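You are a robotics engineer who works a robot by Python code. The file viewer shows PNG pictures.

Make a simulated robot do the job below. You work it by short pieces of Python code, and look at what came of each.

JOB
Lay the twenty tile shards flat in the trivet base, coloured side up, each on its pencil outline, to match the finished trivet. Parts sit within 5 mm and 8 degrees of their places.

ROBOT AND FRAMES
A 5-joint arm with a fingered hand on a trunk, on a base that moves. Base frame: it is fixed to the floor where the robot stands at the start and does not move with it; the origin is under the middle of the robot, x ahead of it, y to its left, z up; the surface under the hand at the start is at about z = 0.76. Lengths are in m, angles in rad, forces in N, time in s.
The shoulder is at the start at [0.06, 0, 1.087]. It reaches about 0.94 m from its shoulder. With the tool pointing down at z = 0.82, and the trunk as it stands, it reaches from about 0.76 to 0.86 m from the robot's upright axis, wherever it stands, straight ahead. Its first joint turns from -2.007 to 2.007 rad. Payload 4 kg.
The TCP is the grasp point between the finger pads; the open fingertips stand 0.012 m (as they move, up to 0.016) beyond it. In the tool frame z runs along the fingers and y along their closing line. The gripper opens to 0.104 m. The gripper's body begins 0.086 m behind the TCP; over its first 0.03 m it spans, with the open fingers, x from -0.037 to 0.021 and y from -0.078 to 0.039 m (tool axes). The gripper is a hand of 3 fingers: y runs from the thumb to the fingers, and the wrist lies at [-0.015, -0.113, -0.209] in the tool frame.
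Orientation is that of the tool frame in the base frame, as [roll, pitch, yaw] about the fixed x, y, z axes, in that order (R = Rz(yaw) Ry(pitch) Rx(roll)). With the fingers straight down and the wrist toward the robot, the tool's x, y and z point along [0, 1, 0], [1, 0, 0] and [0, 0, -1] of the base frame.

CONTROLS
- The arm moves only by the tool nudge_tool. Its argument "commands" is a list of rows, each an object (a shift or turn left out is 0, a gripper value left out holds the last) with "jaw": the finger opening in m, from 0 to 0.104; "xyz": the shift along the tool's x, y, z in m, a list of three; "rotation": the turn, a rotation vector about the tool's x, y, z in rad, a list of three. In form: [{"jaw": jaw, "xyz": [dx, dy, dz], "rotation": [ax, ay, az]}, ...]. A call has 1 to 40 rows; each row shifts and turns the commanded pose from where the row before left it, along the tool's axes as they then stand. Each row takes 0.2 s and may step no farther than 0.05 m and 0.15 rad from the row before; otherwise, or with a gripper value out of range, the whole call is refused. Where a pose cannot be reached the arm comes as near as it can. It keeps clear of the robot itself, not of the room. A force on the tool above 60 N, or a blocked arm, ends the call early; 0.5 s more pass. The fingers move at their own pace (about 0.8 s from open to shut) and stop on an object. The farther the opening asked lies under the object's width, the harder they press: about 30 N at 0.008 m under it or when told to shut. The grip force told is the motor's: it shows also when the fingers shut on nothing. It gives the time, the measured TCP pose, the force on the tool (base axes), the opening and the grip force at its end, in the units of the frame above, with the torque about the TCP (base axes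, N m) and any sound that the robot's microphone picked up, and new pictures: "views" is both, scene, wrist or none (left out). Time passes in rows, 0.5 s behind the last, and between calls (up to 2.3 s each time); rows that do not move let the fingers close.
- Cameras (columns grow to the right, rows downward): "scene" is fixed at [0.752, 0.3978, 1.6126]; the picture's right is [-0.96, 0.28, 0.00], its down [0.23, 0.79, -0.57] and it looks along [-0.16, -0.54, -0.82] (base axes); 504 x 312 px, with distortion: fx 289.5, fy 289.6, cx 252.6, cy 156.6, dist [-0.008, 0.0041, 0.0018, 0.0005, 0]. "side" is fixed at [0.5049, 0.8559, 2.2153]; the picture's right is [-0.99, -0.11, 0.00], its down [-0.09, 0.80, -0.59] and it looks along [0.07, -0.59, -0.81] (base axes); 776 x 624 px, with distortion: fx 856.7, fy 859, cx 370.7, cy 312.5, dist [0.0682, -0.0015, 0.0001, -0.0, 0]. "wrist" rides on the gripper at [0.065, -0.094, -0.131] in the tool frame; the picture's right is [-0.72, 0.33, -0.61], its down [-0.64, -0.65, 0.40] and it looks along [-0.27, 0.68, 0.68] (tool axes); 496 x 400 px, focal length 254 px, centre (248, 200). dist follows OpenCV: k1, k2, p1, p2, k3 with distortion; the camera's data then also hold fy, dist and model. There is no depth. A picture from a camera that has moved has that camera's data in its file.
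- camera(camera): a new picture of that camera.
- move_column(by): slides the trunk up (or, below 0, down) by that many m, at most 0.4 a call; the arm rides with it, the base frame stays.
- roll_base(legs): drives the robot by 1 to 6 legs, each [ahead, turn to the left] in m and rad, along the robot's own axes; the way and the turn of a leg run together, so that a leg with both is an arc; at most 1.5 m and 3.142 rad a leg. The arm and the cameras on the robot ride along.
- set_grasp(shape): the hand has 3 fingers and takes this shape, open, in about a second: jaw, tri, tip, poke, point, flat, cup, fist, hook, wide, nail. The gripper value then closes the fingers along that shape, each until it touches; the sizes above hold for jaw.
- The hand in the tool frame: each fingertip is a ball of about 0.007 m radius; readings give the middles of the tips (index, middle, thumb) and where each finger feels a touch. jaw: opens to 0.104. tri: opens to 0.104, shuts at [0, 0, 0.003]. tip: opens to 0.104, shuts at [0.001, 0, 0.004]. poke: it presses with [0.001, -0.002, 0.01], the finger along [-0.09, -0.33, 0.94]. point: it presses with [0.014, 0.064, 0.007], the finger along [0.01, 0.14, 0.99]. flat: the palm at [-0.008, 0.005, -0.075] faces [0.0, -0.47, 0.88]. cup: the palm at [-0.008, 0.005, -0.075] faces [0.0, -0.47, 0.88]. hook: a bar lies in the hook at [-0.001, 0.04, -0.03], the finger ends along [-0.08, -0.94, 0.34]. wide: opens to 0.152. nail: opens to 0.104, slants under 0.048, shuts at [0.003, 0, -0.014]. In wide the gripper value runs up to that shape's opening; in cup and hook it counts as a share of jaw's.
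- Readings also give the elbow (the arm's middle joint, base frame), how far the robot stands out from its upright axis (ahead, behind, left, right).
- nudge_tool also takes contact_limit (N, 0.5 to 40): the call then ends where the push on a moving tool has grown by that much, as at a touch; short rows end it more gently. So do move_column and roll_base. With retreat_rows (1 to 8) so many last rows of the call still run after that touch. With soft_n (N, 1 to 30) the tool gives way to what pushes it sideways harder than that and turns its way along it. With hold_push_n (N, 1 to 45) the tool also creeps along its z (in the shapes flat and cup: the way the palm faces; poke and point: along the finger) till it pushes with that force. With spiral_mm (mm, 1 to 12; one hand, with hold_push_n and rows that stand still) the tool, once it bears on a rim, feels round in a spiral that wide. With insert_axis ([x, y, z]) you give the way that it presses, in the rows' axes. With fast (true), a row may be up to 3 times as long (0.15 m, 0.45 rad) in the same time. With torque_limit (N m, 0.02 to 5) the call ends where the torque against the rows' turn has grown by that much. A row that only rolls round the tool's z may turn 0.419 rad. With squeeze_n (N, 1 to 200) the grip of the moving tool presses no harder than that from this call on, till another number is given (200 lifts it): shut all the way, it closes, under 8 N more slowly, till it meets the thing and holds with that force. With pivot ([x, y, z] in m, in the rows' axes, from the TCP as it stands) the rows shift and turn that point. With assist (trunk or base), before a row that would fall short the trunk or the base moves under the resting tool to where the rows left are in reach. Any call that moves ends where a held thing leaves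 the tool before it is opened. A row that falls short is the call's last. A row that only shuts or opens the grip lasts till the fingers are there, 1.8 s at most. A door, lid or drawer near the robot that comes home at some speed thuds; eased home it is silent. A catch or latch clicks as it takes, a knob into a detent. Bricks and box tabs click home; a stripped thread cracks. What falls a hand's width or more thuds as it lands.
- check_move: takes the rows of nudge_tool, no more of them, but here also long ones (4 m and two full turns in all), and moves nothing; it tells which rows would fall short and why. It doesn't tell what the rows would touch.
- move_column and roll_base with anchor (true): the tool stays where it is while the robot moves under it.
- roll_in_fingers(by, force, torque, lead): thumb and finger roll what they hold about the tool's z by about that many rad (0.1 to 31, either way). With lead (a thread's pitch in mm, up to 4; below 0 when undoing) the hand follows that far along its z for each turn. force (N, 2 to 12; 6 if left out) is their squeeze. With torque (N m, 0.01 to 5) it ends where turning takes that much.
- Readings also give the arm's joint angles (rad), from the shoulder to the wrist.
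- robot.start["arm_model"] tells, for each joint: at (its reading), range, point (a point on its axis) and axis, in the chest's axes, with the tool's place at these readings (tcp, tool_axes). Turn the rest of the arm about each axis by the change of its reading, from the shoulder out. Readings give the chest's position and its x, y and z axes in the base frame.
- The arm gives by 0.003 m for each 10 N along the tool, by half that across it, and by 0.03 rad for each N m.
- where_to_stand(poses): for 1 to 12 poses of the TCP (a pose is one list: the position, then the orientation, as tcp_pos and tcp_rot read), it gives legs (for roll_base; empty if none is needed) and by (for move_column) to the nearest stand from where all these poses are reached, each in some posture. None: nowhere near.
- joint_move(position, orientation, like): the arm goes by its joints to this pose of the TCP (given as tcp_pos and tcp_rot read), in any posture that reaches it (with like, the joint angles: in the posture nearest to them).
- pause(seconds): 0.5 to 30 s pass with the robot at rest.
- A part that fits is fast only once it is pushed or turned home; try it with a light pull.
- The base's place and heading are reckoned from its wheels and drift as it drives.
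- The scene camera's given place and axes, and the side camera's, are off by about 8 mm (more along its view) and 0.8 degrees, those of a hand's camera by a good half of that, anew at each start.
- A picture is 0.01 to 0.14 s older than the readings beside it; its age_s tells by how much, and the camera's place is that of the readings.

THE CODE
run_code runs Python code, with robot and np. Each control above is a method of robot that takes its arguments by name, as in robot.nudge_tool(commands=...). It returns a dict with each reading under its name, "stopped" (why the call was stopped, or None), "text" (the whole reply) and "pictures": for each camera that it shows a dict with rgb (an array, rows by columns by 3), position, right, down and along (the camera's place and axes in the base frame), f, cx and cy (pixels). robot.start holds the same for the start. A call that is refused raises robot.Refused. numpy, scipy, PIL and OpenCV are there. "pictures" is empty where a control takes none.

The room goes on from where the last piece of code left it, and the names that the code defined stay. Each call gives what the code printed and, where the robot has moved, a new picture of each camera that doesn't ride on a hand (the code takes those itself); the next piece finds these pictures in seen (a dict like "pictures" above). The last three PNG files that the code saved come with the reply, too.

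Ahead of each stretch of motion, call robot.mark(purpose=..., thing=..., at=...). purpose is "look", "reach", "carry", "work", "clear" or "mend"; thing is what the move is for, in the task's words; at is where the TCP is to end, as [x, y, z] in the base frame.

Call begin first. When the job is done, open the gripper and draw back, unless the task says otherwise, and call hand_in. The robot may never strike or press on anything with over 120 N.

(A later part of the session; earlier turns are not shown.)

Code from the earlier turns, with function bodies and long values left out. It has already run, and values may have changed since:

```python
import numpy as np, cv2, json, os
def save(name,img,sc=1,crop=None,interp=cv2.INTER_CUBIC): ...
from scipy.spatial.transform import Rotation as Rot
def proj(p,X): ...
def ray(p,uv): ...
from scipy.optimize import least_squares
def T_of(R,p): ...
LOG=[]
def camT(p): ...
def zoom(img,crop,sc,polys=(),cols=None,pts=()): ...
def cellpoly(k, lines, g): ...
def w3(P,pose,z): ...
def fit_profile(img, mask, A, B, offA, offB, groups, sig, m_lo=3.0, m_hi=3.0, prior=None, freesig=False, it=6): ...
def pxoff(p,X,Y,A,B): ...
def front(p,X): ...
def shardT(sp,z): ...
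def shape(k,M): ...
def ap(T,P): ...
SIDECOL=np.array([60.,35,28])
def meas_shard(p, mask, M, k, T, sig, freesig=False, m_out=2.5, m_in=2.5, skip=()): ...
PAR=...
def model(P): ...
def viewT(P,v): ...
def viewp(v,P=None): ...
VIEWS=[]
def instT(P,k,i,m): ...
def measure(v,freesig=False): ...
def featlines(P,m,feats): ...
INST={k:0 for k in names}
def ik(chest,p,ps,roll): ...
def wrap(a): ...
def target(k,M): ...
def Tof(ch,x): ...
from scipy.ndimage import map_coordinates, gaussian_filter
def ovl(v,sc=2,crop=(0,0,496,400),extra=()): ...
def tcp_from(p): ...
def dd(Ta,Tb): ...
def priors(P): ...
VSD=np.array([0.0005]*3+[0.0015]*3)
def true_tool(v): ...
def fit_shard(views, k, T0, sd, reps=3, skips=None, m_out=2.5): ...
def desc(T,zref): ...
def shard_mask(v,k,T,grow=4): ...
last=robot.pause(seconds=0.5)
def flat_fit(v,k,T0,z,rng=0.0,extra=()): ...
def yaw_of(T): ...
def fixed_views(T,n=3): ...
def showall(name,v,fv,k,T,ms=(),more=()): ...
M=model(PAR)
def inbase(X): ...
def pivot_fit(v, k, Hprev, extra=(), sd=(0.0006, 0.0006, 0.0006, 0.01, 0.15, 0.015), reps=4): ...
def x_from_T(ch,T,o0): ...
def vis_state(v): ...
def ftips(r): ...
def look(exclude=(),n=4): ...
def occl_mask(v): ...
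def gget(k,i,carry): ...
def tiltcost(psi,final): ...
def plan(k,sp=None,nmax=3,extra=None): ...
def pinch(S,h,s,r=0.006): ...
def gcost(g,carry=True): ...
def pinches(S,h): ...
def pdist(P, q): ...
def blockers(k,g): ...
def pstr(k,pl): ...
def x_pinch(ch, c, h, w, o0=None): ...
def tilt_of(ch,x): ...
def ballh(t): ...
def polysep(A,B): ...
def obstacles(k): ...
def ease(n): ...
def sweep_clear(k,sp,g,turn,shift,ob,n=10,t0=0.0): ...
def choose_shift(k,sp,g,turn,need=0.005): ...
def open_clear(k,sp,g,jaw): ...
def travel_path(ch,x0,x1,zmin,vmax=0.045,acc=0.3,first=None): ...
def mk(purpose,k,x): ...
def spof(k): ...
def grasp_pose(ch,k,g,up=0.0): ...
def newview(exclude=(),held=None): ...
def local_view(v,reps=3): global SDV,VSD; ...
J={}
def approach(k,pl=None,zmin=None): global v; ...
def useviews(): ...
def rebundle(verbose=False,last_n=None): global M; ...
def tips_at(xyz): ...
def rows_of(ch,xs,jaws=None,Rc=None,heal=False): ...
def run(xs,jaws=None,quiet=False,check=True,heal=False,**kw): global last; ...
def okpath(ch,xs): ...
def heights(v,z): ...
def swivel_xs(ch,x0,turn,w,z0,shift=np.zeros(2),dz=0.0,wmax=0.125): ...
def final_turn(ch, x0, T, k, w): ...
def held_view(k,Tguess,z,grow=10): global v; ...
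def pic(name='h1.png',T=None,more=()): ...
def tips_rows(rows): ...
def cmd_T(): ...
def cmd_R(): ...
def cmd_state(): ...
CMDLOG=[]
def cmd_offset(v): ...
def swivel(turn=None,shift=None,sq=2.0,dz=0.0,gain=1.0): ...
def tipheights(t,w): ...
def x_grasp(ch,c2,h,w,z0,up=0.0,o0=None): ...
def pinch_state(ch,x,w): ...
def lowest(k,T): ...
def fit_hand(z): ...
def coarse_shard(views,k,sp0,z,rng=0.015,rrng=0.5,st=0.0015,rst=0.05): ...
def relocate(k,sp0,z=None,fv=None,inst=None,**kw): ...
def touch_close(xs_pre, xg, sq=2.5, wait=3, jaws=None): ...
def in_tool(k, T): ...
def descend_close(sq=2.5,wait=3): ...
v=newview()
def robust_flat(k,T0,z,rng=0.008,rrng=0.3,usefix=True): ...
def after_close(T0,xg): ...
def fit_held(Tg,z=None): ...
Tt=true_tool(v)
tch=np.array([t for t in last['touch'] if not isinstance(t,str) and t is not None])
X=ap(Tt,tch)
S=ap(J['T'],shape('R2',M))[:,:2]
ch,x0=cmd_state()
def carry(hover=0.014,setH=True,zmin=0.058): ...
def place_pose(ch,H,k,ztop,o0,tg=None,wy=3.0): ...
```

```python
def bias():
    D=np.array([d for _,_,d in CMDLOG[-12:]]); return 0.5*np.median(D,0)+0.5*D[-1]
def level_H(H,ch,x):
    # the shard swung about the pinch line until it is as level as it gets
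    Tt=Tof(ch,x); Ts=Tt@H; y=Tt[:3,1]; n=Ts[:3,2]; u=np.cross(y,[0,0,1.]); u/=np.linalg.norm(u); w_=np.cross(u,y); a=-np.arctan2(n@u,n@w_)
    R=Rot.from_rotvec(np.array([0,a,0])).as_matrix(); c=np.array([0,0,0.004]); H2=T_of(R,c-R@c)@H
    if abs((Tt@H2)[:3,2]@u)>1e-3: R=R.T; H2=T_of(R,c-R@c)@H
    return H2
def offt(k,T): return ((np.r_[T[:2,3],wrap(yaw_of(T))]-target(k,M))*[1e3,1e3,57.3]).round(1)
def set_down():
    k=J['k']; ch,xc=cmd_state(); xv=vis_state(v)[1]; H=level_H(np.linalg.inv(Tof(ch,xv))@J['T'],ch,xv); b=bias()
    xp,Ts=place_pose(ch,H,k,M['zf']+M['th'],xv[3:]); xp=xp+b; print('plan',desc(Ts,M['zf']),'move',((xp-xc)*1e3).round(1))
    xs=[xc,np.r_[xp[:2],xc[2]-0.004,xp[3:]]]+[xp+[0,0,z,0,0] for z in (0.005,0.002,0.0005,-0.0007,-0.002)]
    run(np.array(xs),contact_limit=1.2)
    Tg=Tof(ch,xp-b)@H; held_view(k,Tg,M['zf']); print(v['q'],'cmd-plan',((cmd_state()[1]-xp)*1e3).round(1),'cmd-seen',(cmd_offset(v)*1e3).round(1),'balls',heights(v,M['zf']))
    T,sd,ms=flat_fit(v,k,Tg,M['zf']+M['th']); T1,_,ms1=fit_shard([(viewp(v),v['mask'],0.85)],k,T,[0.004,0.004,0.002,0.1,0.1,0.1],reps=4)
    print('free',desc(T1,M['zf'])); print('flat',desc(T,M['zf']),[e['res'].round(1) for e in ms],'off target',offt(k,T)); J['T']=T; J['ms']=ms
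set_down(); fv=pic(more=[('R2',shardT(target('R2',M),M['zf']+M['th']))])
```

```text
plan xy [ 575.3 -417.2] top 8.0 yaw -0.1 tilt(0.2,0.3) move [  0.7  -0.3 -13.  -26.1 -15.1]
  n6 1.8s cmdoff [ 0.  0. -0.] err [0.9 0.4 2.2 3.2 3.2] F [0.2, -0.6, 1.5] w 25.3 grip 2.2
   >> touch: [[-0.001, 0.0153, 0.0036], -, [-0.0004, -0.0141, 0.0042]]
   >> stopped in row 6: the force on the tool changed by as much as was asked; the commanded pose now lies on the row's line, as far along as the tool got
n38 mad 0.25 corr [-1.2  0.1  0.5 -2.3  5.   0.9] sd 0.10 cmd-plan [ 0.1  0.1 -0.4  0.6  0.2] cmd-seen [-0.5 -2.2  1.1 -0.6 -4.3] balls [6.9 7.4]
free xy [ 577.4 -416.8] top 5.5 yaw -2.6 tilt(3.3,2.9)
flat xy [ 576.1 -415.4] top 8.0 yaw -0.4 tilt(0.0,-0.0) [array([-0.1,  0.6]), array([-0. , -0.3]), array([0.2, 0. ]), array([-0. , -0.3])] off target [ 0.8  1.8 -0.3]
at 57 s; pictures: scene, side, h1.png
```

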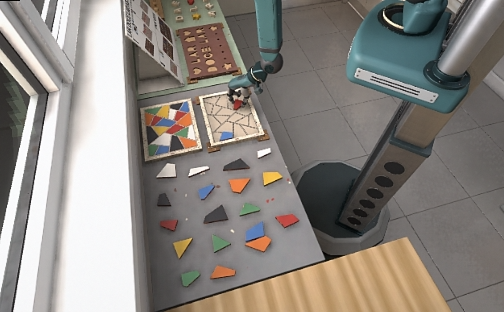

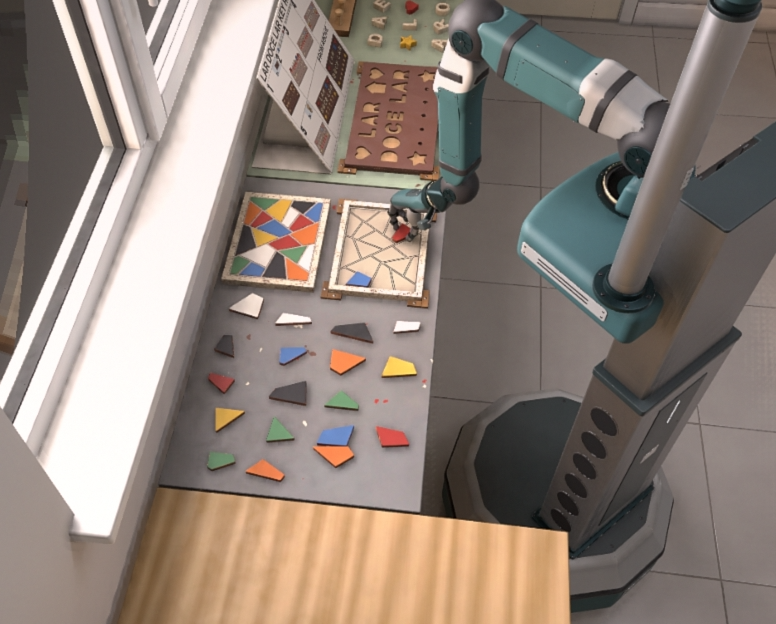

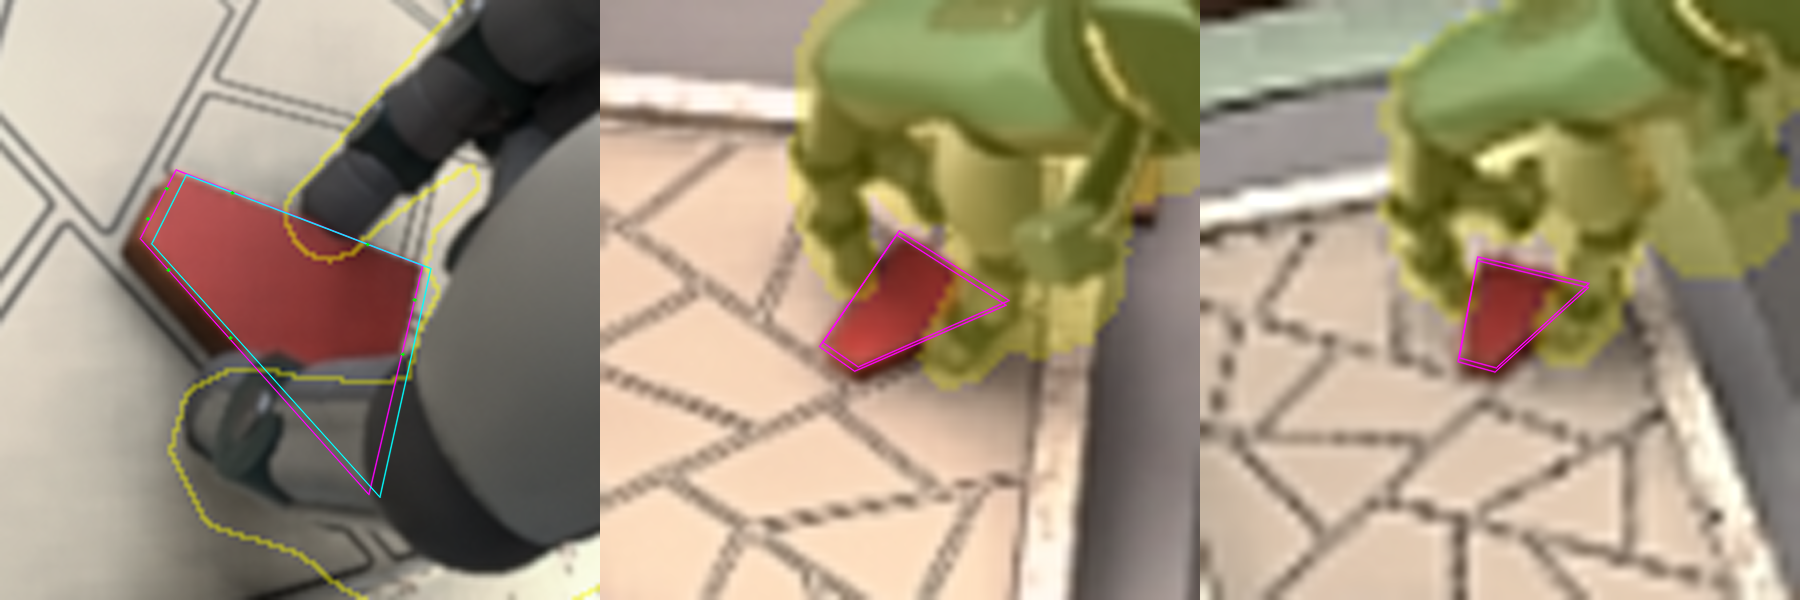

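```python
def resplot(v,name,sc=2,gain=40):
    img=zoom(v['p']['rgb'],(0,0,496,400),sc); m=model(PAR); p=viewp(v)
    FL=featlines(PAR,m,[e['f'] for e in v['ms']])
    for e,L_ in zip(v['ms'],FL):
        d=e['pts'][1]-e['pts'][0]; d/=np.linalg.norm(d); n=np.array([-d[1],d[0]])
        N=np.cross(L_[0]-p['position'],L_[1]-p['position']); N2=np.array([N@p['right'],N@p['down']]); N/=np.linalg.norm(N2); N2/=np.linalg.norm(N2)
        for q in e['pts']:
            r_=ray(p,q)@N*p['f']; a=(q+0.5)*sc; b=a+N2*r_*gain
            cv2.line(img,tuple(a.astype(int)),tuple(b.astype(int)),(255,0,0),2); cv2.circle(img,tuple(a.astype(int)),2,(0,0,255),-1)
    save(name,img)
resplot(v,'r0.png')
rebundle(True)
resplot(v,'r1.png'); resplot(VIEWS[12],'r2.png')
```

```text
0 wrist: base n31 mad 0.06  fin n33 mad 0.18  shard n4 mad 0.07  [-0.2  0.1  0.3 -2.1 -0.1 -1.9]
1 side: base n33 mad 0.06  fin n33 mad 0.16  shard n70 mad 0.09  
2 scene: fin n2 mad 0.08  shard n62 mad 0.10  
3 wrist: base n28 mad 0.07  fin n33 mad 0.15  shard n4 mad 0.08  [ 0.5  0.5 -0.4 -1.2 -0.4 -1.6]
4 wrist: base n4 mad 0.10  fin n2 mad 0.22  shard n62 mad 0.12  [ 0.8  0.7 -0.6 -0.  -2.3 -0.6]
5 wrist: base n4 mad 0.07  shard n63 mad 0.14  [ 0.2  0.2  0.1  0.3 -1.  -0.1]
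6 wrist: fin n7 mad 0.21  shard n54 mad 0.16  [-0.5  0.8  0.1 -0.2  1.5  0.5]
7 wrist: fin n2 mad 0.29  shard n55 mad 0.16  [ 0.   0.3 -0.5  1.8 -0.4 -1.2]
8 wrist: fin n3 mad 0.18  shard n52 mad 0.16  [ 0.3 -0.2 -0.2  1.3 -0.5  1.8]
9 wrist: shard n36 mad 0.10  [-0.1  0.5  0.9  1.4 -1.   1.3]
10 wrist: base n19 mad 0.07  fin n19 mad 0.14  shard n14 mad 0.08  [ 0.  -0.1  0.5  1.3 -2.  -1.1]
11 wrist: base n17 mad 0.08  fin n19 mad 0.12  shard n13 mad 0.10  [-0.4 -0.8 -0.2 -0.2 -1.1  0. ]
12 wrist: base n20 mad 0.06  fin n19 mad 0.16  shard n21 mad 0.12  [ 0.4 -0.6 -0.1 -0.9 -1.3 -1.2]
13 wrist: shard n18 mad 0.24  [-0.6  0.6  0.1 -1.2  2.7 -1.6]
14 wrist: shard n14 mad 0.17  [ 0.  -0.4 -1.2 -0.2  1.4 -1.6]
15 wrist: shard n6 mad 0.04  [-0.2 -0.7  0.7  0.8 -0.9  0.8]
16 wrist: shard n8 mad 0.09  [-0.3 -1.3 -0.5  0.8  1.3  0.3]
17 wrist: shard n9 mad 0.06  [ 1.4  0.2 -0.2  0.5  1.  -0.3]
18 wrist: shard n12 mad 0.09  [-0.4  0.1  0.3  0.1  0.8  1.6]
19 wrist: shard n7 mad 0.11  [ 0.1 -0.5  0.7 -0.4  1.9  3.2]
20 wrist: shard n7 mad 0.06  [-0.1 -0.4 -0.4  0.5 -0.3  1.1]
21 wrist: shard n7 mad 0.06  [ 0.4  0.  -0.2  0.4 -1.  -0.6]
22 wrist: base n22 mad 0.08  fin n18 mad 0.19  [-0.  -0.2 -0.4  0.7 -1.3 -0.3]
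23 wrist: base n23 mad 0.24  fin n15 mad 0.23  [-1.   0.2  0.7 -2.   3.7  0.8]
wrist [ 0.52 -2.37  9.19  5.93  0.35 -6.91] +- [0.31 0.27 0.41 0.5  0.51 0.6 ]
side [-1.02  0.56  7.59  0.47  1.1  -0.77] +- [1.11 1.01 1.52 0.53 0.64 0.61]
scene [-0.59 -6.19 20.81 -1.09  2.8  -0.4 ] +- [1.58 1.5  0.95 1.51 1.62 0.84]
hw [ 85.06 114.73] +- [0.09 0.12]
g [1.55] +- [0.01]
z [761.33   8.07 771.33 778.96] +- [0.45 0.17 0.46 0.45]
base [ 618.92 -370.5    -0.84] +- [0.49 0.36 0.83]
fin [ 848.8  -371.01   -1.42] +- [0.67 0.46 0.87]
at 57 s; pictures: r0.png, r1.png, r2.png
```

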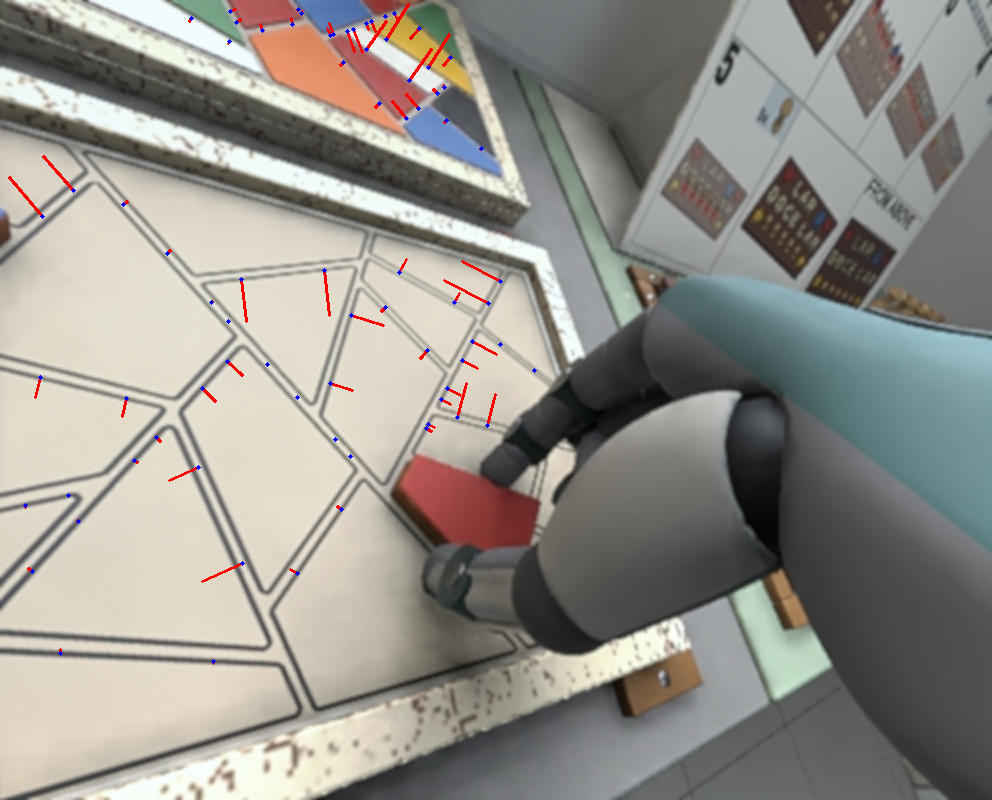

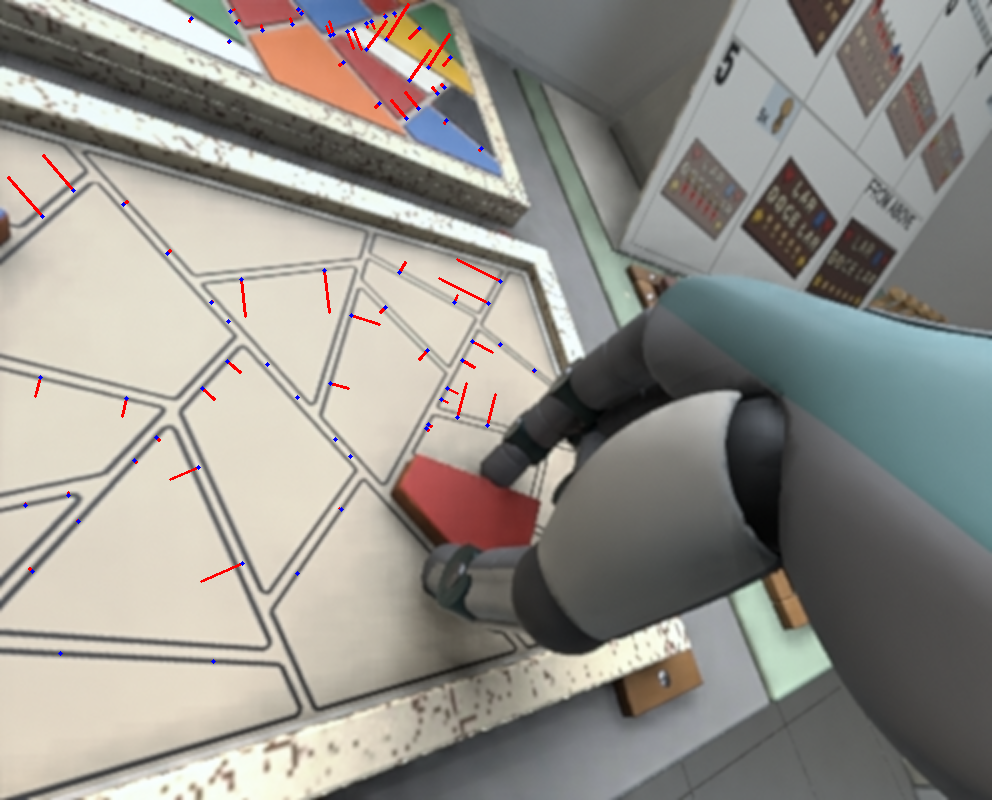

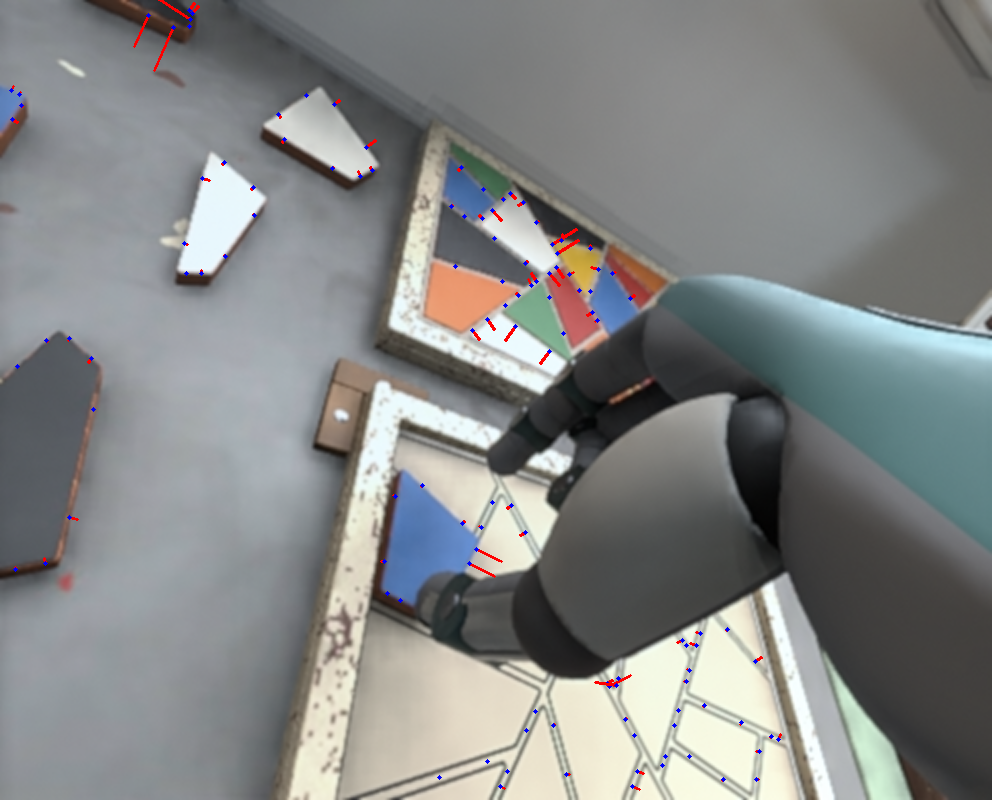

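```python
def bundle(views,keys=None,iters=4,verbose=True,sched=(60,25,12,6,4,2.5,2.5,2.5)):
    ms=[(vi,e) for vi,v in enumerate(views) for e in v['ms']]
    feats=sorted({e['f'] for _,e in ms}); fi={f:i for i,f in enumerate(feats)}
    VI=np.array([vi for vi,_ in ms]); FI=np.array([fi[e['f']] for _,e in ms]); RY=np.array([e['rays'] for _,e in ms]); SD=np.array([e['sd'] for _,e in ms])
    FO=np.array([v['p']['f'] for v in views])[VI]
    if keys is None:
        keys=['wrist','side','scene','cuts','hw','g','z','base','fin']+sorted({'s:%s:%d'%(f[1],f[3]) for f in feats if f[0]=='shard'})+['v:%d'%v['id'] for v in views if v['cam']=='wrist']+sorted({'st:%d'%v['stand'] for v in views if v['stand']>0})
    full='wrist' in keys
    def pri(P):
        if full: return priors(P)
        return np.concatenate([P[k]/VSD for k in keys if k[:2]=='v:']+[np.zeros(1)])
    def res(FL,Ts):
        X=FL[FI]-Ts[VI,None,:3,3]; X=np.einsum('nkj,nji->nki',X,Ts[VI,:3,:3]); N=np.cross(X[:,0],X[:,1]); N/=np.linalg.norm(N[:,:2],axis=1)[:,None]
        return (np.einsum('nkj,nj->nk',RY,N)*FO[:,None]/SD[:,None]).ravel()
    for it in range(iters):
        m0=model(PAR); FL=featlines(PAR,m0,feats); Ts=np.array([viewT(PAR,v) for v in views]); r0=res(FL,Ts); p0=pri(PAR); Jm=[]; Jp=[]
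        for k in keys:
            for j in range(len(PAR[k])):
                PAR[k][j]+=1e-6
                if k in('wrist','side','scene') or k[:2]=='v:' or k[:3]=='st:':
                    T2=Ts.copy()
                    for vi,v in enumerate(views):
                        if k in(v['cam'],'v:%d'%v['id'],'st:%d'%v['stand']): T2[vi]=viewT(PAR,v)
                    r1=res(FL,T2)
                elif k[:2]=='s:':
                    ii=[i for i,f in enumerate(feats) if f[0]=='shard' and 's:%s:%d'%(f[1],f[3])==k]; F2=FL.copy()
                    if ii: F2[ii]=featlines(PAR,m0,[feats[i] for i in ii])
                    r1=res(F2,Ts)
                else: r1=res(featlines(PAR,model(PAR),feats),Ts)
                Jm.append((r1-r0)/1e-6); Jp.append((pri(PAR)-p0)/1e-6 if k[:2]!='s:' else 0*p0); PAR[k][j]-=1e-6
        Jm=np.array(Jm).T; Jp=np.array(Jp).T; dx=np.zeros(Jm.shape[1])
        damp=np.concatenate([np.array([1/0.002,1/0.002,1/0.05]) if k[:2]=='s:' else np.full(len(PAR[k]),1/0.1) for k in keys])**2
        for sc in (sched if it==0 else sched[-3:]):
            rr=r0+Jm@dx; w=1/(1+(rr/sc)**2)
            Hh=Jm.T@(Jm*w[:,None])+Jp.T@Jp+np.diag(damp); dx=-np.linalg.solve(Hh,Jm.T@(w*r0)+Jp.T@p0)
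        o=0
        for k in keys: PAR[k]+=dx[o:o+len(PAR[k])]; o+=len(PAR[k])
    r0=res(featlines(PAR,model(PAR),feats),np.array([viewT(PAR,v) for v in views])).reshape(-1,2)
    for (vi,e),rr in zip(ms,r0): e['res']=rr*e['sd']
    sd=np.sqrt(np.diag(np.linalg.inv(Hh))); o=0; SDs={}
    for k in keys: SDs[k]=sd[o:o+len(PAR[k])]; o+=len(PAR[k])
    if verbose:
        for v in views[-int(verbose) if verbose is not True else 0:]:
            print(v['id'],v['cam'],end=': ')
            for t in ('base','fin','shard'):
                a=np.array([e['res'] for e in v['ms'] if e['f'][0]==t])
                if len(a): print('%s n%d mad %.2f'%(t,len(a),1.48*np.median(np.abs(a))),end='  ')
            print((PAR['v:%d'%v['id']]*1e3).round(1) if v['cam']=='wrist' else '')
        for k in ('wrist','side','scene','hw','g','z','base','fin'):
            if k in SDs: print(k,(PAR[k]*1e3).round(2),'+-',(SDs[k]*1e3).round(2))
    return SDs
_ms0=meas_shard
LUMW=1.0
def meas_shard(p,mask,M,k,T,sig,freesig=False,m_out=2.5,m_in=2.5,skip=()):
    global SIDECOL
    if k[0] in 'WK' or LUMW==1.0: return _ms0(p,mask,M,k,T,sig,freesig,m_out,m_in,skip)
    y=np.ones(3)/np.sqrt(3); A=np.eye(3)-(1-LUMW)*np.outer(y,y); q=dict(p); q['rgb']=p['rgb']@A.astype(np.float32); old=SIDECOL; SIDECOL=A@old
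    try: return _ms0(q,mask,M,k,T,sig,freesig,m_out,m_in,skip)
    finally: SIDECOL=old
for LUMW in (1.0,0.5,0.25):
    out=[]
    for vid in (4,5,7,12,13):
        u=VIEWS[vid]; measure(u); bundle([u],keys=['v:%d'%vid],iters=1,verbose=False)
        a=np.array([e['res'] for e in u['ms'] if e['f'][0]=='shard' and e['f'][1][0] not in 'WK']); out.append((round(1.48*np.median(np.abs(a)),3),round(a.std(),3)))
    print(LUMW,out,[e['res'].round(2) for e in VIEWS[12]['ms'] if e['f'][:2]==('shard','B1')])
```

```text
1.0 [(np.float64(0.083), np.float64(0.201)), (np.float64(0.092), np.float64(0.197)), (np.float64(0.117), np.float64(0.268)), (np.float64(0.053), np.float64(0.244)), (np.float64(0.239), np.float64(0.431))] [array([0.02, 0.  ]), array([0.04, 0.02]), array([0.71, 0.67]), array([ 0.09, -0.02])]
0.5 [(np.float64(0.119), np.float64(0.168)), (np.float64(0.12), np.float64(0.14)), (np.float64(0.124), np.float64(0.226)), (np.float64(0.069), np.float64(0.193)), (np.float64(0.242), np.float64(0.259))] [array([-0.05, -0.04]), array([-0.02, -0.02]), array([0.51, 0.45]), array([ 0.05, -0.01])]
0.25 [(np.float64(0.183), np.float64(0.179)), (np.float64(0.14), np.float64(0.164)), (np.float64(0.12), np.float64(0.22)), (np.float64(0.238), np.float64(0.194)), (np.float64(0.255), np.float64(0.218))] [array([-0.25, -0.22]), array([-0.11, -0.03]), array([0.38, 0.31]), array([ 0.01, -0.  ])]
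at 57 s; pictures: none, as the robot has not moved
```

```python
LUMW=0.45
_meas=measure
def measure(v,freesig=False):
    m=v['mask']; v['mask']=v.get('full',m)
    try: _meas(v,freesig)
    finally: v['mask']=m
    for e in v['ms']:
        if e['f'][0]=='fin': e['sd']=np.hypot(e['sd'],0.2)
        if e['f'][0]=='shard': e['sd']=np.hypot(e['sd'],0.1 if e['f'][1][0]!='K' else 0.15)
def held_view(k,Tguess,z,grow=10):
    global v
    v=look([k]); v['full']=v['mask']|shard_mask(v,k,Tguess,grow); local_view(v)
def newview(exclude=()):
    v=look(exclude); local_view(v); return v
v['full']=v['mask']|shard_mask(v,'R2',J['T'],10)
for rep in range(2):
    for u in VIEWS: measure(u)
    rebundle(rep==1)
local_view(v); print(v['q'],'cmd-seen',((cmd_state()[1]-vis_state(v)[1])*1e3).round(1)); CMDLOG[-1]=(len(LOG),cmd_state()[1],cmd_state()[1]-vis_state(v)[1])
T,sd,ms=flat_fit(v,'R2',J['T'],M['zf']+M['th']); T1,_,ms1=fit_shard([(viewp(v),v['mask'],0.85)],'R2',T,[0.004,0.004,0.002,0.1,0.1,0.1],reps=4)
print('free',desc(T1,M['zf'])); print('flat',desc(T,M['zf']),[e['res'].round(1) for e in ms],'off target',offt('R2',T)); J['T']=T; J['ms']=ms
resplot(v,'r1.png')
```

```text
0 wrist: base n32 mad 0.05  fin n33 mad 0.21  shard n4 mad 0.08  [-0.2  0.1  0.2 -2.1  0.  -2. ]
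1 side: base n33 mad 0.06  fin n33 mad 0.17  shard n70 mad 0.10  
2 scene: fin n2 mad 0.06  shard n62 mad 0.10  
3 wrist: base n28 mad 0.07  fin n33 mad 0.14  shard n4 mad 0.09  [ 0.4  0.4 -0.5 -1.2 -0.2 -1.7]
4 wrist: base n4 mad 0.10  fin n2 mad 0.34  shard n62 mad 0.13  [ 0.7  0.8 -0.6  0.2 -2.1 -0.6]
5 wrist: base n4 mad 0.04  shard n64 mad 0.13  [ 0.2  0.2  0.1  0.4 -1.  -0.1]
6 wrist: fin n8 mad 0.16  shard n54 mad 0.16  [-0.6  0.8  0.1 -0.3  1.8  0.8]
7 wrist: fin n2 mad 0.38  shard n55 mad 0.14  [ 0.   0.3 -0.5  1.7 -0.3 -1.1]
8 wrist: fin n3 mad 0.30  shard n54 mad 0.14  [ 0.4 -0.3 -0.1  1.2 -0.7  1.9]
9 wrist: shard n36 mad 0.10  [-0.1  0.4  0.9  1.1 -0.8  1.5]
10 wrist: base n20 mad 0.06  fin n19 mad 0.19  shard n14 mad 0.12  [-0.1  0.   0.4  1.8 -1.7 -1.1]
11 wrist: base n19 mad 0.06  fin n19 mad 0.14  shard n13 mad 0.10  [-0.5 -0.7 -0.3  0.2 -0.9  0.1]
12 wrist: base n20 mad 0.06  fin n19 mad 0.17  shard n21 mad 0.14  [ 0.3 -0.5 -0.1 -0.5 -0.8 -1.2]
13 wrist: shard n18 mad 0.30  [-0.5  0.7  0.  -0.7  2.  -1.4]
14 wrist: shard n14 mad 0.24  [ 0.  -0.5 -1.1 -0.2  1.1 -1.2]
15 wrist: shard n6 mad 0.11  [-0.2 -0.7  0.6  0.7 -1.   0.9]
16 wrist: shard n8 mad 0.09  [-0.3 -1.3 -0.4  0.4  1.4  0.4]
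17 wrist: shard n9 mad 0.12  [ 1.4  0.2 -0.2  0.3  1.4 -0.1]
18 wrist: shard n13 mad 0.07  [-0.4  0.1  0.3  0.2  1.1  2.2]
19 wrist: shard n7 mad 0.08  [ 0.1 -0.4  0.7 -0.2  2.   3. ]
20 wrist: shard n7 mad 0.08  [-0.1 -0.4 -0.3 -0.1 -0.2  0.7]
21 wrist: shard n7 mad 0.08  [ 0.3  0.  -0.2 -0.1 -0.9 -0.8]
22 wrist: base n29 mad 0.10  fin n18 mad 0.20  [-0.2 -0.1 -0.4  1.4 -0.7  0.1]
23 wrist: base n23 mad 0.20  fin n15 mad 0.58  [-0.6 -0.2  0.8 -2.9  1.  -0.7]
wrist [ 0.56 -2.32  9.31  5.89  0.07 -7.06] +- [0.27 0.23 0.34 0.48 0.49 0.56]
side [-1.02  0.85  7.56  0.6   1.11 -0.98] +- [1.17 1.17 1.23 0.63 0.67 0.56]
scene [-1.24 -5.97 20.57 -0.85  3.57 -0.67] +- [1.77 1.76 0.84 1.81 1.85 0.87]
hw [ 85.11 114.75] +- [0.08 0.1 ]
g [1.59] +- [0.02]
z [761.29   8.05 771.22 778.99] +- [0.39 0.18 0.4  0.39]
base [ 6.1895e+02 -3.7051e+02  4.4000e-01] +- [0.34 0.3  0.81]
fin [ 8.4863e+02 -3.7089e+02 -7.0000e-02] +- [0.45 0.39 0.93]
n38 mad 0.39 corr [-0.5 -0.3  0.8 -3.2  0.4 -1.1] sd 0.12 cmd-seen [-0.8 -2.   1.2 -4.4 -2.9]
free xy [ 577.6 -416.7] top 6.0 yaw -1.9 tilt(2.2,2.4)
flat xy [ 576.6 -415.5] top 8.1 yaw -0.3 tilt(0.0,-0.0) [array([-0.2,  0.4]), array([ 0. , -0.2]), array([-0.6,  0.2]), array([-0. , -0.2])] off target [ 1.   2.  -0.3]
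at 57 s; pictures: r1.png
```

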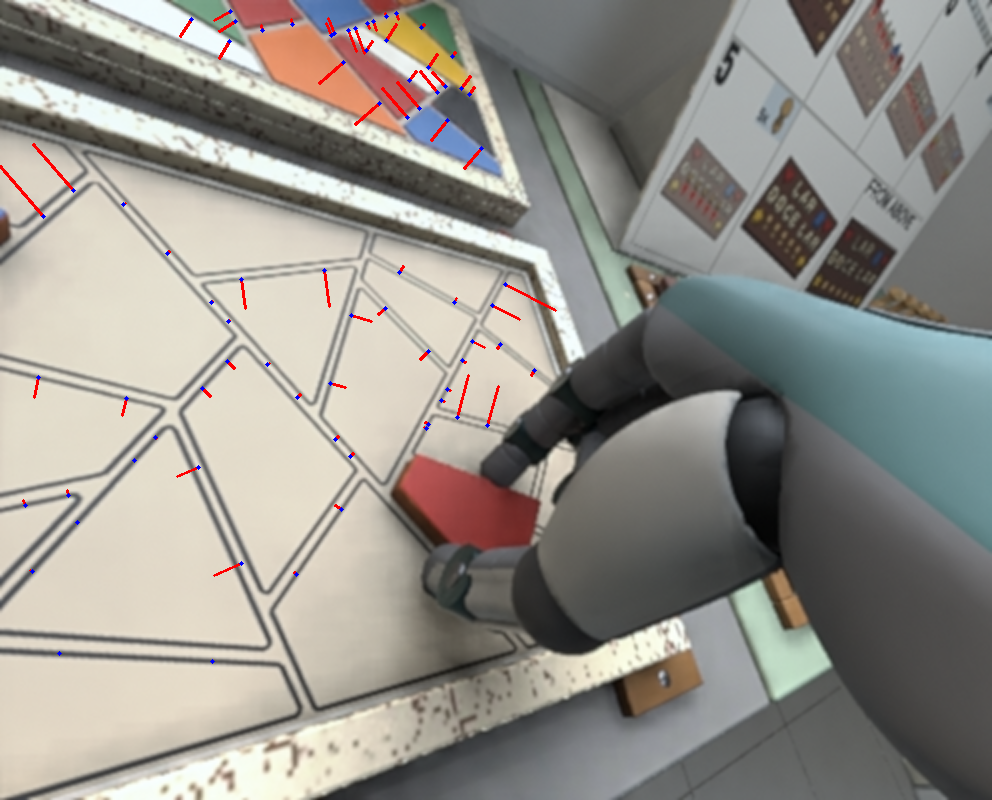

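```python
old=v; fr=[robot.camera(camera='wrist')['pictures']['wrist'] for i in range(3)]
print([np.abs(f['rgb']-old['p']['rgb']).mean() for f in fr],[dd(camT(old['p']),camT(f)) for f in fr],[f['age_s'] for f in fr])
held_view('R2',J['T'],M['zf']); print(v['q'],'cmd-seen',((cmd_state()[1]-vis_state(v)[1])*1e3).round(1))
resplot(v,'r1.png')
m=model(PAR); p=viewp(v)
pl=[proj(p,w3(cellpoly(k,m['lines'],0.0015),m['base'],m['zf'])) for k in ('G1','W1','K1','Y1','B2','R1','O1','Y2','R3')]
save('z.png',zoom(v['p']['rgb'],(0,60,280,260),5,pl,None,[q for e in v['ms'] for q in e['pts']]))
```

```text
[np.float32(3.1385229), np.float32(10.864488), np.float32(13.890235)] [(array([0., 0., 0.]), array([0., 0., 0.])), (array([0., 0., 0.]), array([0., 0., 0.])), (array([0., 0., 0.]), array([0., 0., 0.]))] [0.027, 0.027, 0.027]
n37 mad 0.37 corr [ 0.4 -0.3  1.  -2.9 -4.6 -0.2] sd 0.12 cmd-seen [-0.9 -1.9  1.3 -6.5 -3.7]
at 57 s; pictures: r1.png, z.png
```

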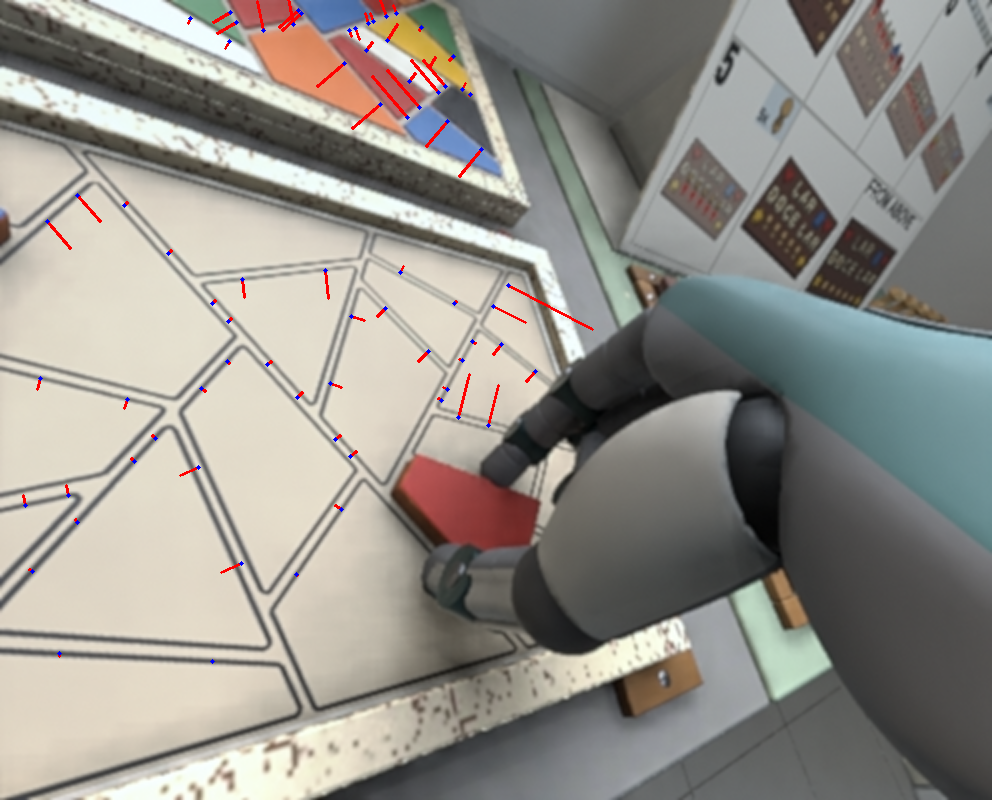

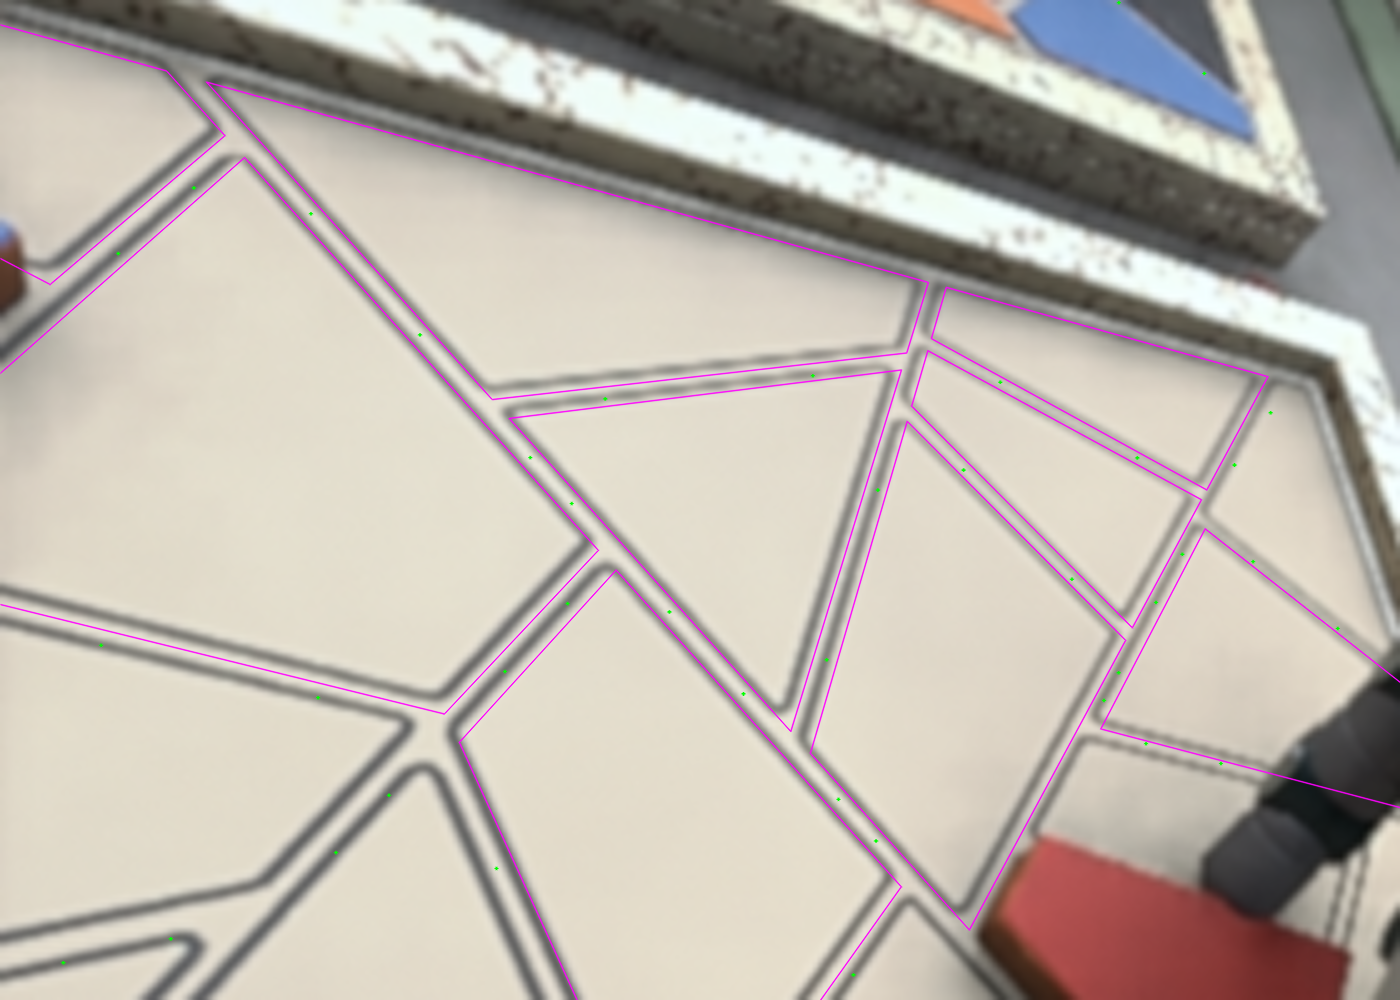

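```python
def meas_cut(p,mask,M,which,seg,sig,freesig=False,trim=0.005):
    l,lo,hi,k1,k2=seg; a,dd_=M['lines'][l]; n=np.array([np.cos(a),np.sin(a)]); d=np.array([-n[1],n[0]])
    z=M['zf'] if which=='base' else M['zfin']
    E=np.array([n*dd_+d*(lo+trim),n*dd_+d*(hi-trim)]); X=w3(E,M[which],z)
    if not front(p,X): return None
    A,B=proj(p,X)
    if np.abs([A,B]).max()>2500 or np.linalg.norm(A-B)<3: return None
    o=np.abs(np.array(pxoff(p,*w3(E+n*0.001,M[which],z),A,B)))*1000; s0=0.0
    if which=='base':
        lw=M.get('lw',0.0008); g=M['gl']; offs=np.array([-g-lw/2,-g+lw/2,g-lw/2,g+lw/2]); gr=[0,1,0,1,0]
        dp=(B-A)/np.linalg.norm(B-A); nn=np.array([-dp[1],dp[0]]); t=np.linspace(0,1,24); Q=A+t[:,None]*(B-A); gp=g*(o[0]*(1-t)+o[1]*t); H,Wd=p['rgb'].shape[:2]
        ok=(Q[:,0]>6)&(Q[:,0]<Wd-7)&(Q[:,1]>6)&(Q[:,1]<H-7)
        if mask is not None: ok[ok]&=~mask[Q[ok,1].astype(int),Q[ok,0].astype(int)]
        if ok.sum()<3: return None
        if p['f']<270:
            if 'grey' not in p: p['grey']=p['rgb'].mean(2)
            ss=np.arange(-4.5,4.6,0.5); Q=Q[ok]; gp=gp[ok]
            smp=lambda off:map_coordinates(p['grey'],(Q[None]+(ss[:,None]+off[None])[...,None]*nn)[...,::-1].transpose(2,0,1),order=1,mode='nearest').mean(1)
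            sc=np.minimum(smp(gp+2.2)-smp(gp),smp(-gp-2.2)-smp(-gp))*(1-0.04*np.abs(ss)); s0=ss[sc.argmax()]; A=A+s0*nn; B=B+s0*nn
    else: offs=np.array([-M['g'],M['g']]); gr=[0,1,2]
    m=fit_profile(p['rgb'],mask,A,B,offs*o[0],offs*o[1],gr,sig,2.5,2.5,freesig=freesig)
    if m is None: return None
    if which=='base' and (m['col'][0].mean()-m['col'][1].mean()<15 or m['col'][0][0]<m['col'][0][2]*0.9): return None
    m['f']=(which,l); m['ppm']=o.mean(); return m
def colfeat(c,k):
    R_,G_,B_=c; Y=np.mean(c)+10
    return {'R':(R_-max(G_,B_))/Y,'G':(G_-max(R_,B_))/Y*2,'B':(B_-R_)/Y,'Y':(min(R_,G_)-B_)/Y,'O':(R_-B_)/Y}[k[0]]
def meas_shard(p,mask,M,k,T,sig,freesig=False,m_out=2.5,m_in=2.5,skip=()):
    global SIDECOL
    if k[0] in 'WK':
        es=_ms0(p,mask,M,k,T,sig,freesig,m_out,m_in,skip)
        return [e for e in es if (e['col'][0].mean()>e['col'][1].mean()-8 if k[0]=='W' else e['col'][0][0]<e['col'][0][2]*1.15+3)]
    y=np.ones(3)/np.sqrt(3); A=np.eye(3)-(1-LUMW)*np.outer(y,y); Ai=np.linalg.inv(A)
    if 'lum' not in p: p['lum']=p['rgb']@A.astype(np.float32)
    q=dict(p); q['rgb']=p['lum']; old=SIDECOL; SIDECOL=A@old
    try: es=_ms0(q,mask,M,k,T,sig,freesig,m_out,m_in,skip)
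    finally: SIDECOL=old
    out=[]
    for e in es:
        e['col']=e['col']@Ai; c=e['col'][0]
        if colfeat(c,k)>0.1 and not(k[0] in 'RO' and e.get('w',0)>2 and len(e['col'])==2 and c.mean()<e['col'][1].mean()): out.append(e)
    return out
VIEWS.pop(); v=old; PAR['v:%d'%v['id']][:]=0; local_view(v); print(v['q'])
for u in VIEWS: measure(u)
rebundle(4)
local_view(v); print(v['q'],'cmd-seen',((cmd_state()[1]-vis_state(v)[1])*1e3).round(1)); CMDLOG[-1]=(len(LOG),cmd_state()[1],cmd_state()[1]-vis_state(v)[1])
T,sd,ms=flat_fit(v,'R2',J['T'],M['zf']+M['th']); T1,_,ms1=fit_shard([(viewp(v),v['mask'],0.85)],'R2',T,[0.004,0.004,0.002,0.1,0.1,0.1],reps=4)
print('free',desc(T1,M['zf'])); print('flat',desc(T,M['zf']),[e['res'].round(1) for e in ms],'off target',offt('R2',T)); J['T']=T; J['ms']=ms
resplot(v,'r1.png')
```

```text
n38 mad 0.10 corr [ 1.2  1.5 -0.   0.2 -0.8 -0.8] sd 0.08
20 wrist: shard n7 mad 0.07  [-0.1 -0.4 -0.3 -0.3 -0.2  0.8]
21 wrist: shard n7 mad 0.08  [ 0.3  0.  -0.2 -0.4 -0.9 -0.6]
22 wrist: base n28 mad 0.07  fin n18 mad 0.18  [-0.5 -0.4 -0.3  1.4 -0.4 -0.1]
23 wrist: base n23 mad 0.05  fin n15 mad 0.26  [ 0.8  1.2  0.1  0.3 -0.4 -0.9]
wrist [ 0.59 -2.32  9.47  6.4  -0.37 -7.6 ] +- [0.27 0.23 0.34 0.48 0.49 0.56]
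side [-0.63  1.2   7.83  0.74  0.69 -1.63] +- [1.18 1.19 1.23 0.64 0.68 0.56]
scene [-0.99 -5.94 20.65 -1.03  3.04 -1.31] +- [1.77 1.76 0.84 1.82 1.85 0.87]
hw [ 85.04 114.72] +- [0.08 0.1 ]
g [1.6] +- [0.02]
z [761.21   8.05 771.1  778.87] +- [0.39 0.18 0.4  0.39]
base [ 619.38 -370.4     1.51] +- [0.35 0.3  0.83]
fin [ 849.06 -370.62    0.97] +- [0.45 0.39 0.94]
n39 mad 0.07 corr [ 0.8  1.2  0.1  0.3 -0.5 -0.8] sd 0.07 cmd-seen [ 0.6 -1.4  0.6 -1.9 -0. ]
free xy [ 576.1 -416.5] top 8.1 yaw -3.5 tilt(4.4,4.0)
flat xy [ 575.7 -416.6] top 8.0 yaw -0.1 tilt(0.0,0.0) [array([-0.2,  0.4]), array([ 0.1, -0.1]), array([-0.2,  0.4]), array([ 0. , -0.1])] off target [-0.4  0.8 -0.2]
at 57 s; pictures: r1.png
```

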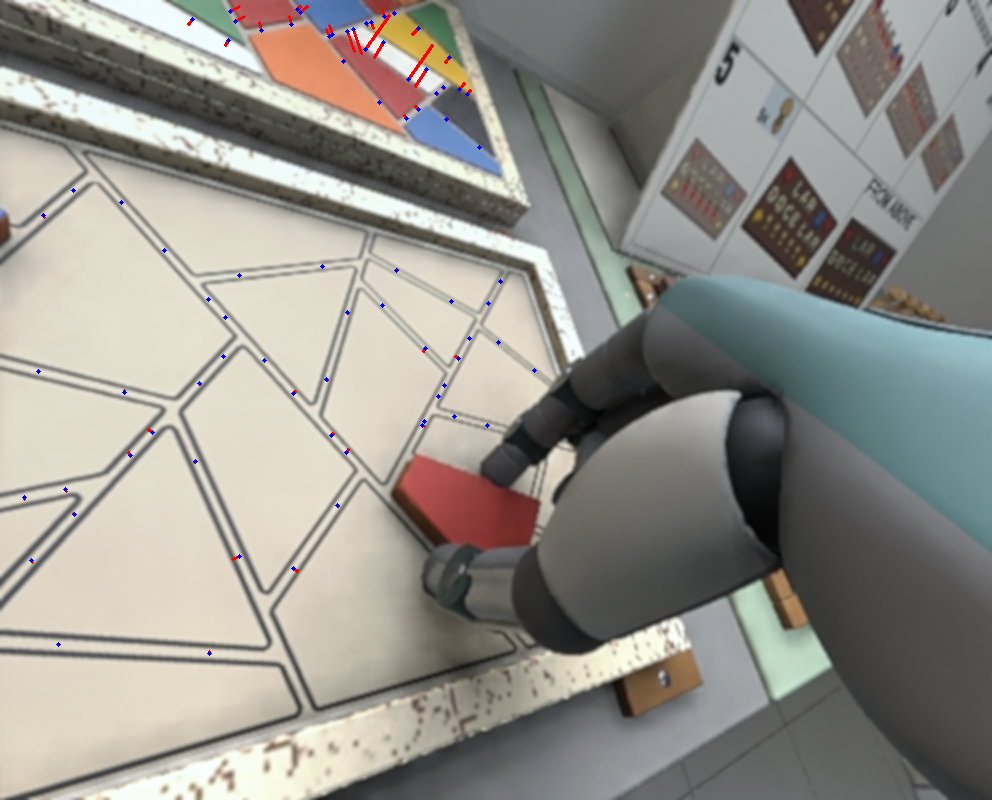

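```python
def placed_fit(k,T0,rng=0.004,rrng=0.14):
    global v
    INST.pop(k,None); held_view(k,T0,M['zf'],6); v['placed'].add(k); local_view(v,1)
    T,sd,ms,fv=robust_flat(k,T0,M['zf'],rng,rrng); T,sd,ms=flat_fit(v,k,T,M['zf']+M['th'])
    PAR['s:%s:100'%k]=np.r_[T[:2,3],yaw_of(T)]; INST[k]=100; J['T']=T; J['ms']=ms; v['inst'][k]=100; v['full']=v['mask']; measure(v)
    print(v['q']); print('PLACED',k,'off',offt(k,T),[e['res'].round(1) for e in ms]); showall('p.png',v,fv,k,T,ms,[(k,shardT(target(k,M),M['zf']+M['th']))])
def release(slide=True,rise=0.03,extra=0.001,fast=False):
    k=J['k']; ch,xc=cmd_state(); T=J['T']; d=target(k,M)[:2]-T[:2,3]; xs=[xc]; jw=[None]
    if slide and np.linalg.norm(d)>0.0006: xs+=[xc+np.r_[d,0,0,0]]*2; jw+=[None,None]; T=T_of(np.eye(3),np.r_[d,0])@T
    x=xs[-1]; xs+=[x,x]; jw+=[J['g']['w']+extra,None]
    xs+=[x+[0,0,z*rise,0,0] for z in (0.15,0.55,0.9,1.0)]; jw+=[None]*4
    mk('clear',k,xs[-1]); run(np.array(xs),jw,**({'squeeze_n':200} if fast else {}))
    placed_fit(k,T)
release()
```

```text
n8 2.2s cmdoff [-0. -1.  0.] err [-0.6  0.6 -0.7 -1.6  2.4] F [0.2, 0.8, -0.3] w 31.0 grip 0.1
n47 mad 0.09 corr [-0.4  0.9 -1.4  1.2 -1.4 -0.8] sd 0.09
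PLACED R2 off [-0.2 -0.2 -2. ] [array([0.1, 0.7]), array([-0.1, -0.3]), array([ 0.1, -0.2]), array([-0.1, -0.5])]
at 59 s; pictures: scene, side, p.png
```

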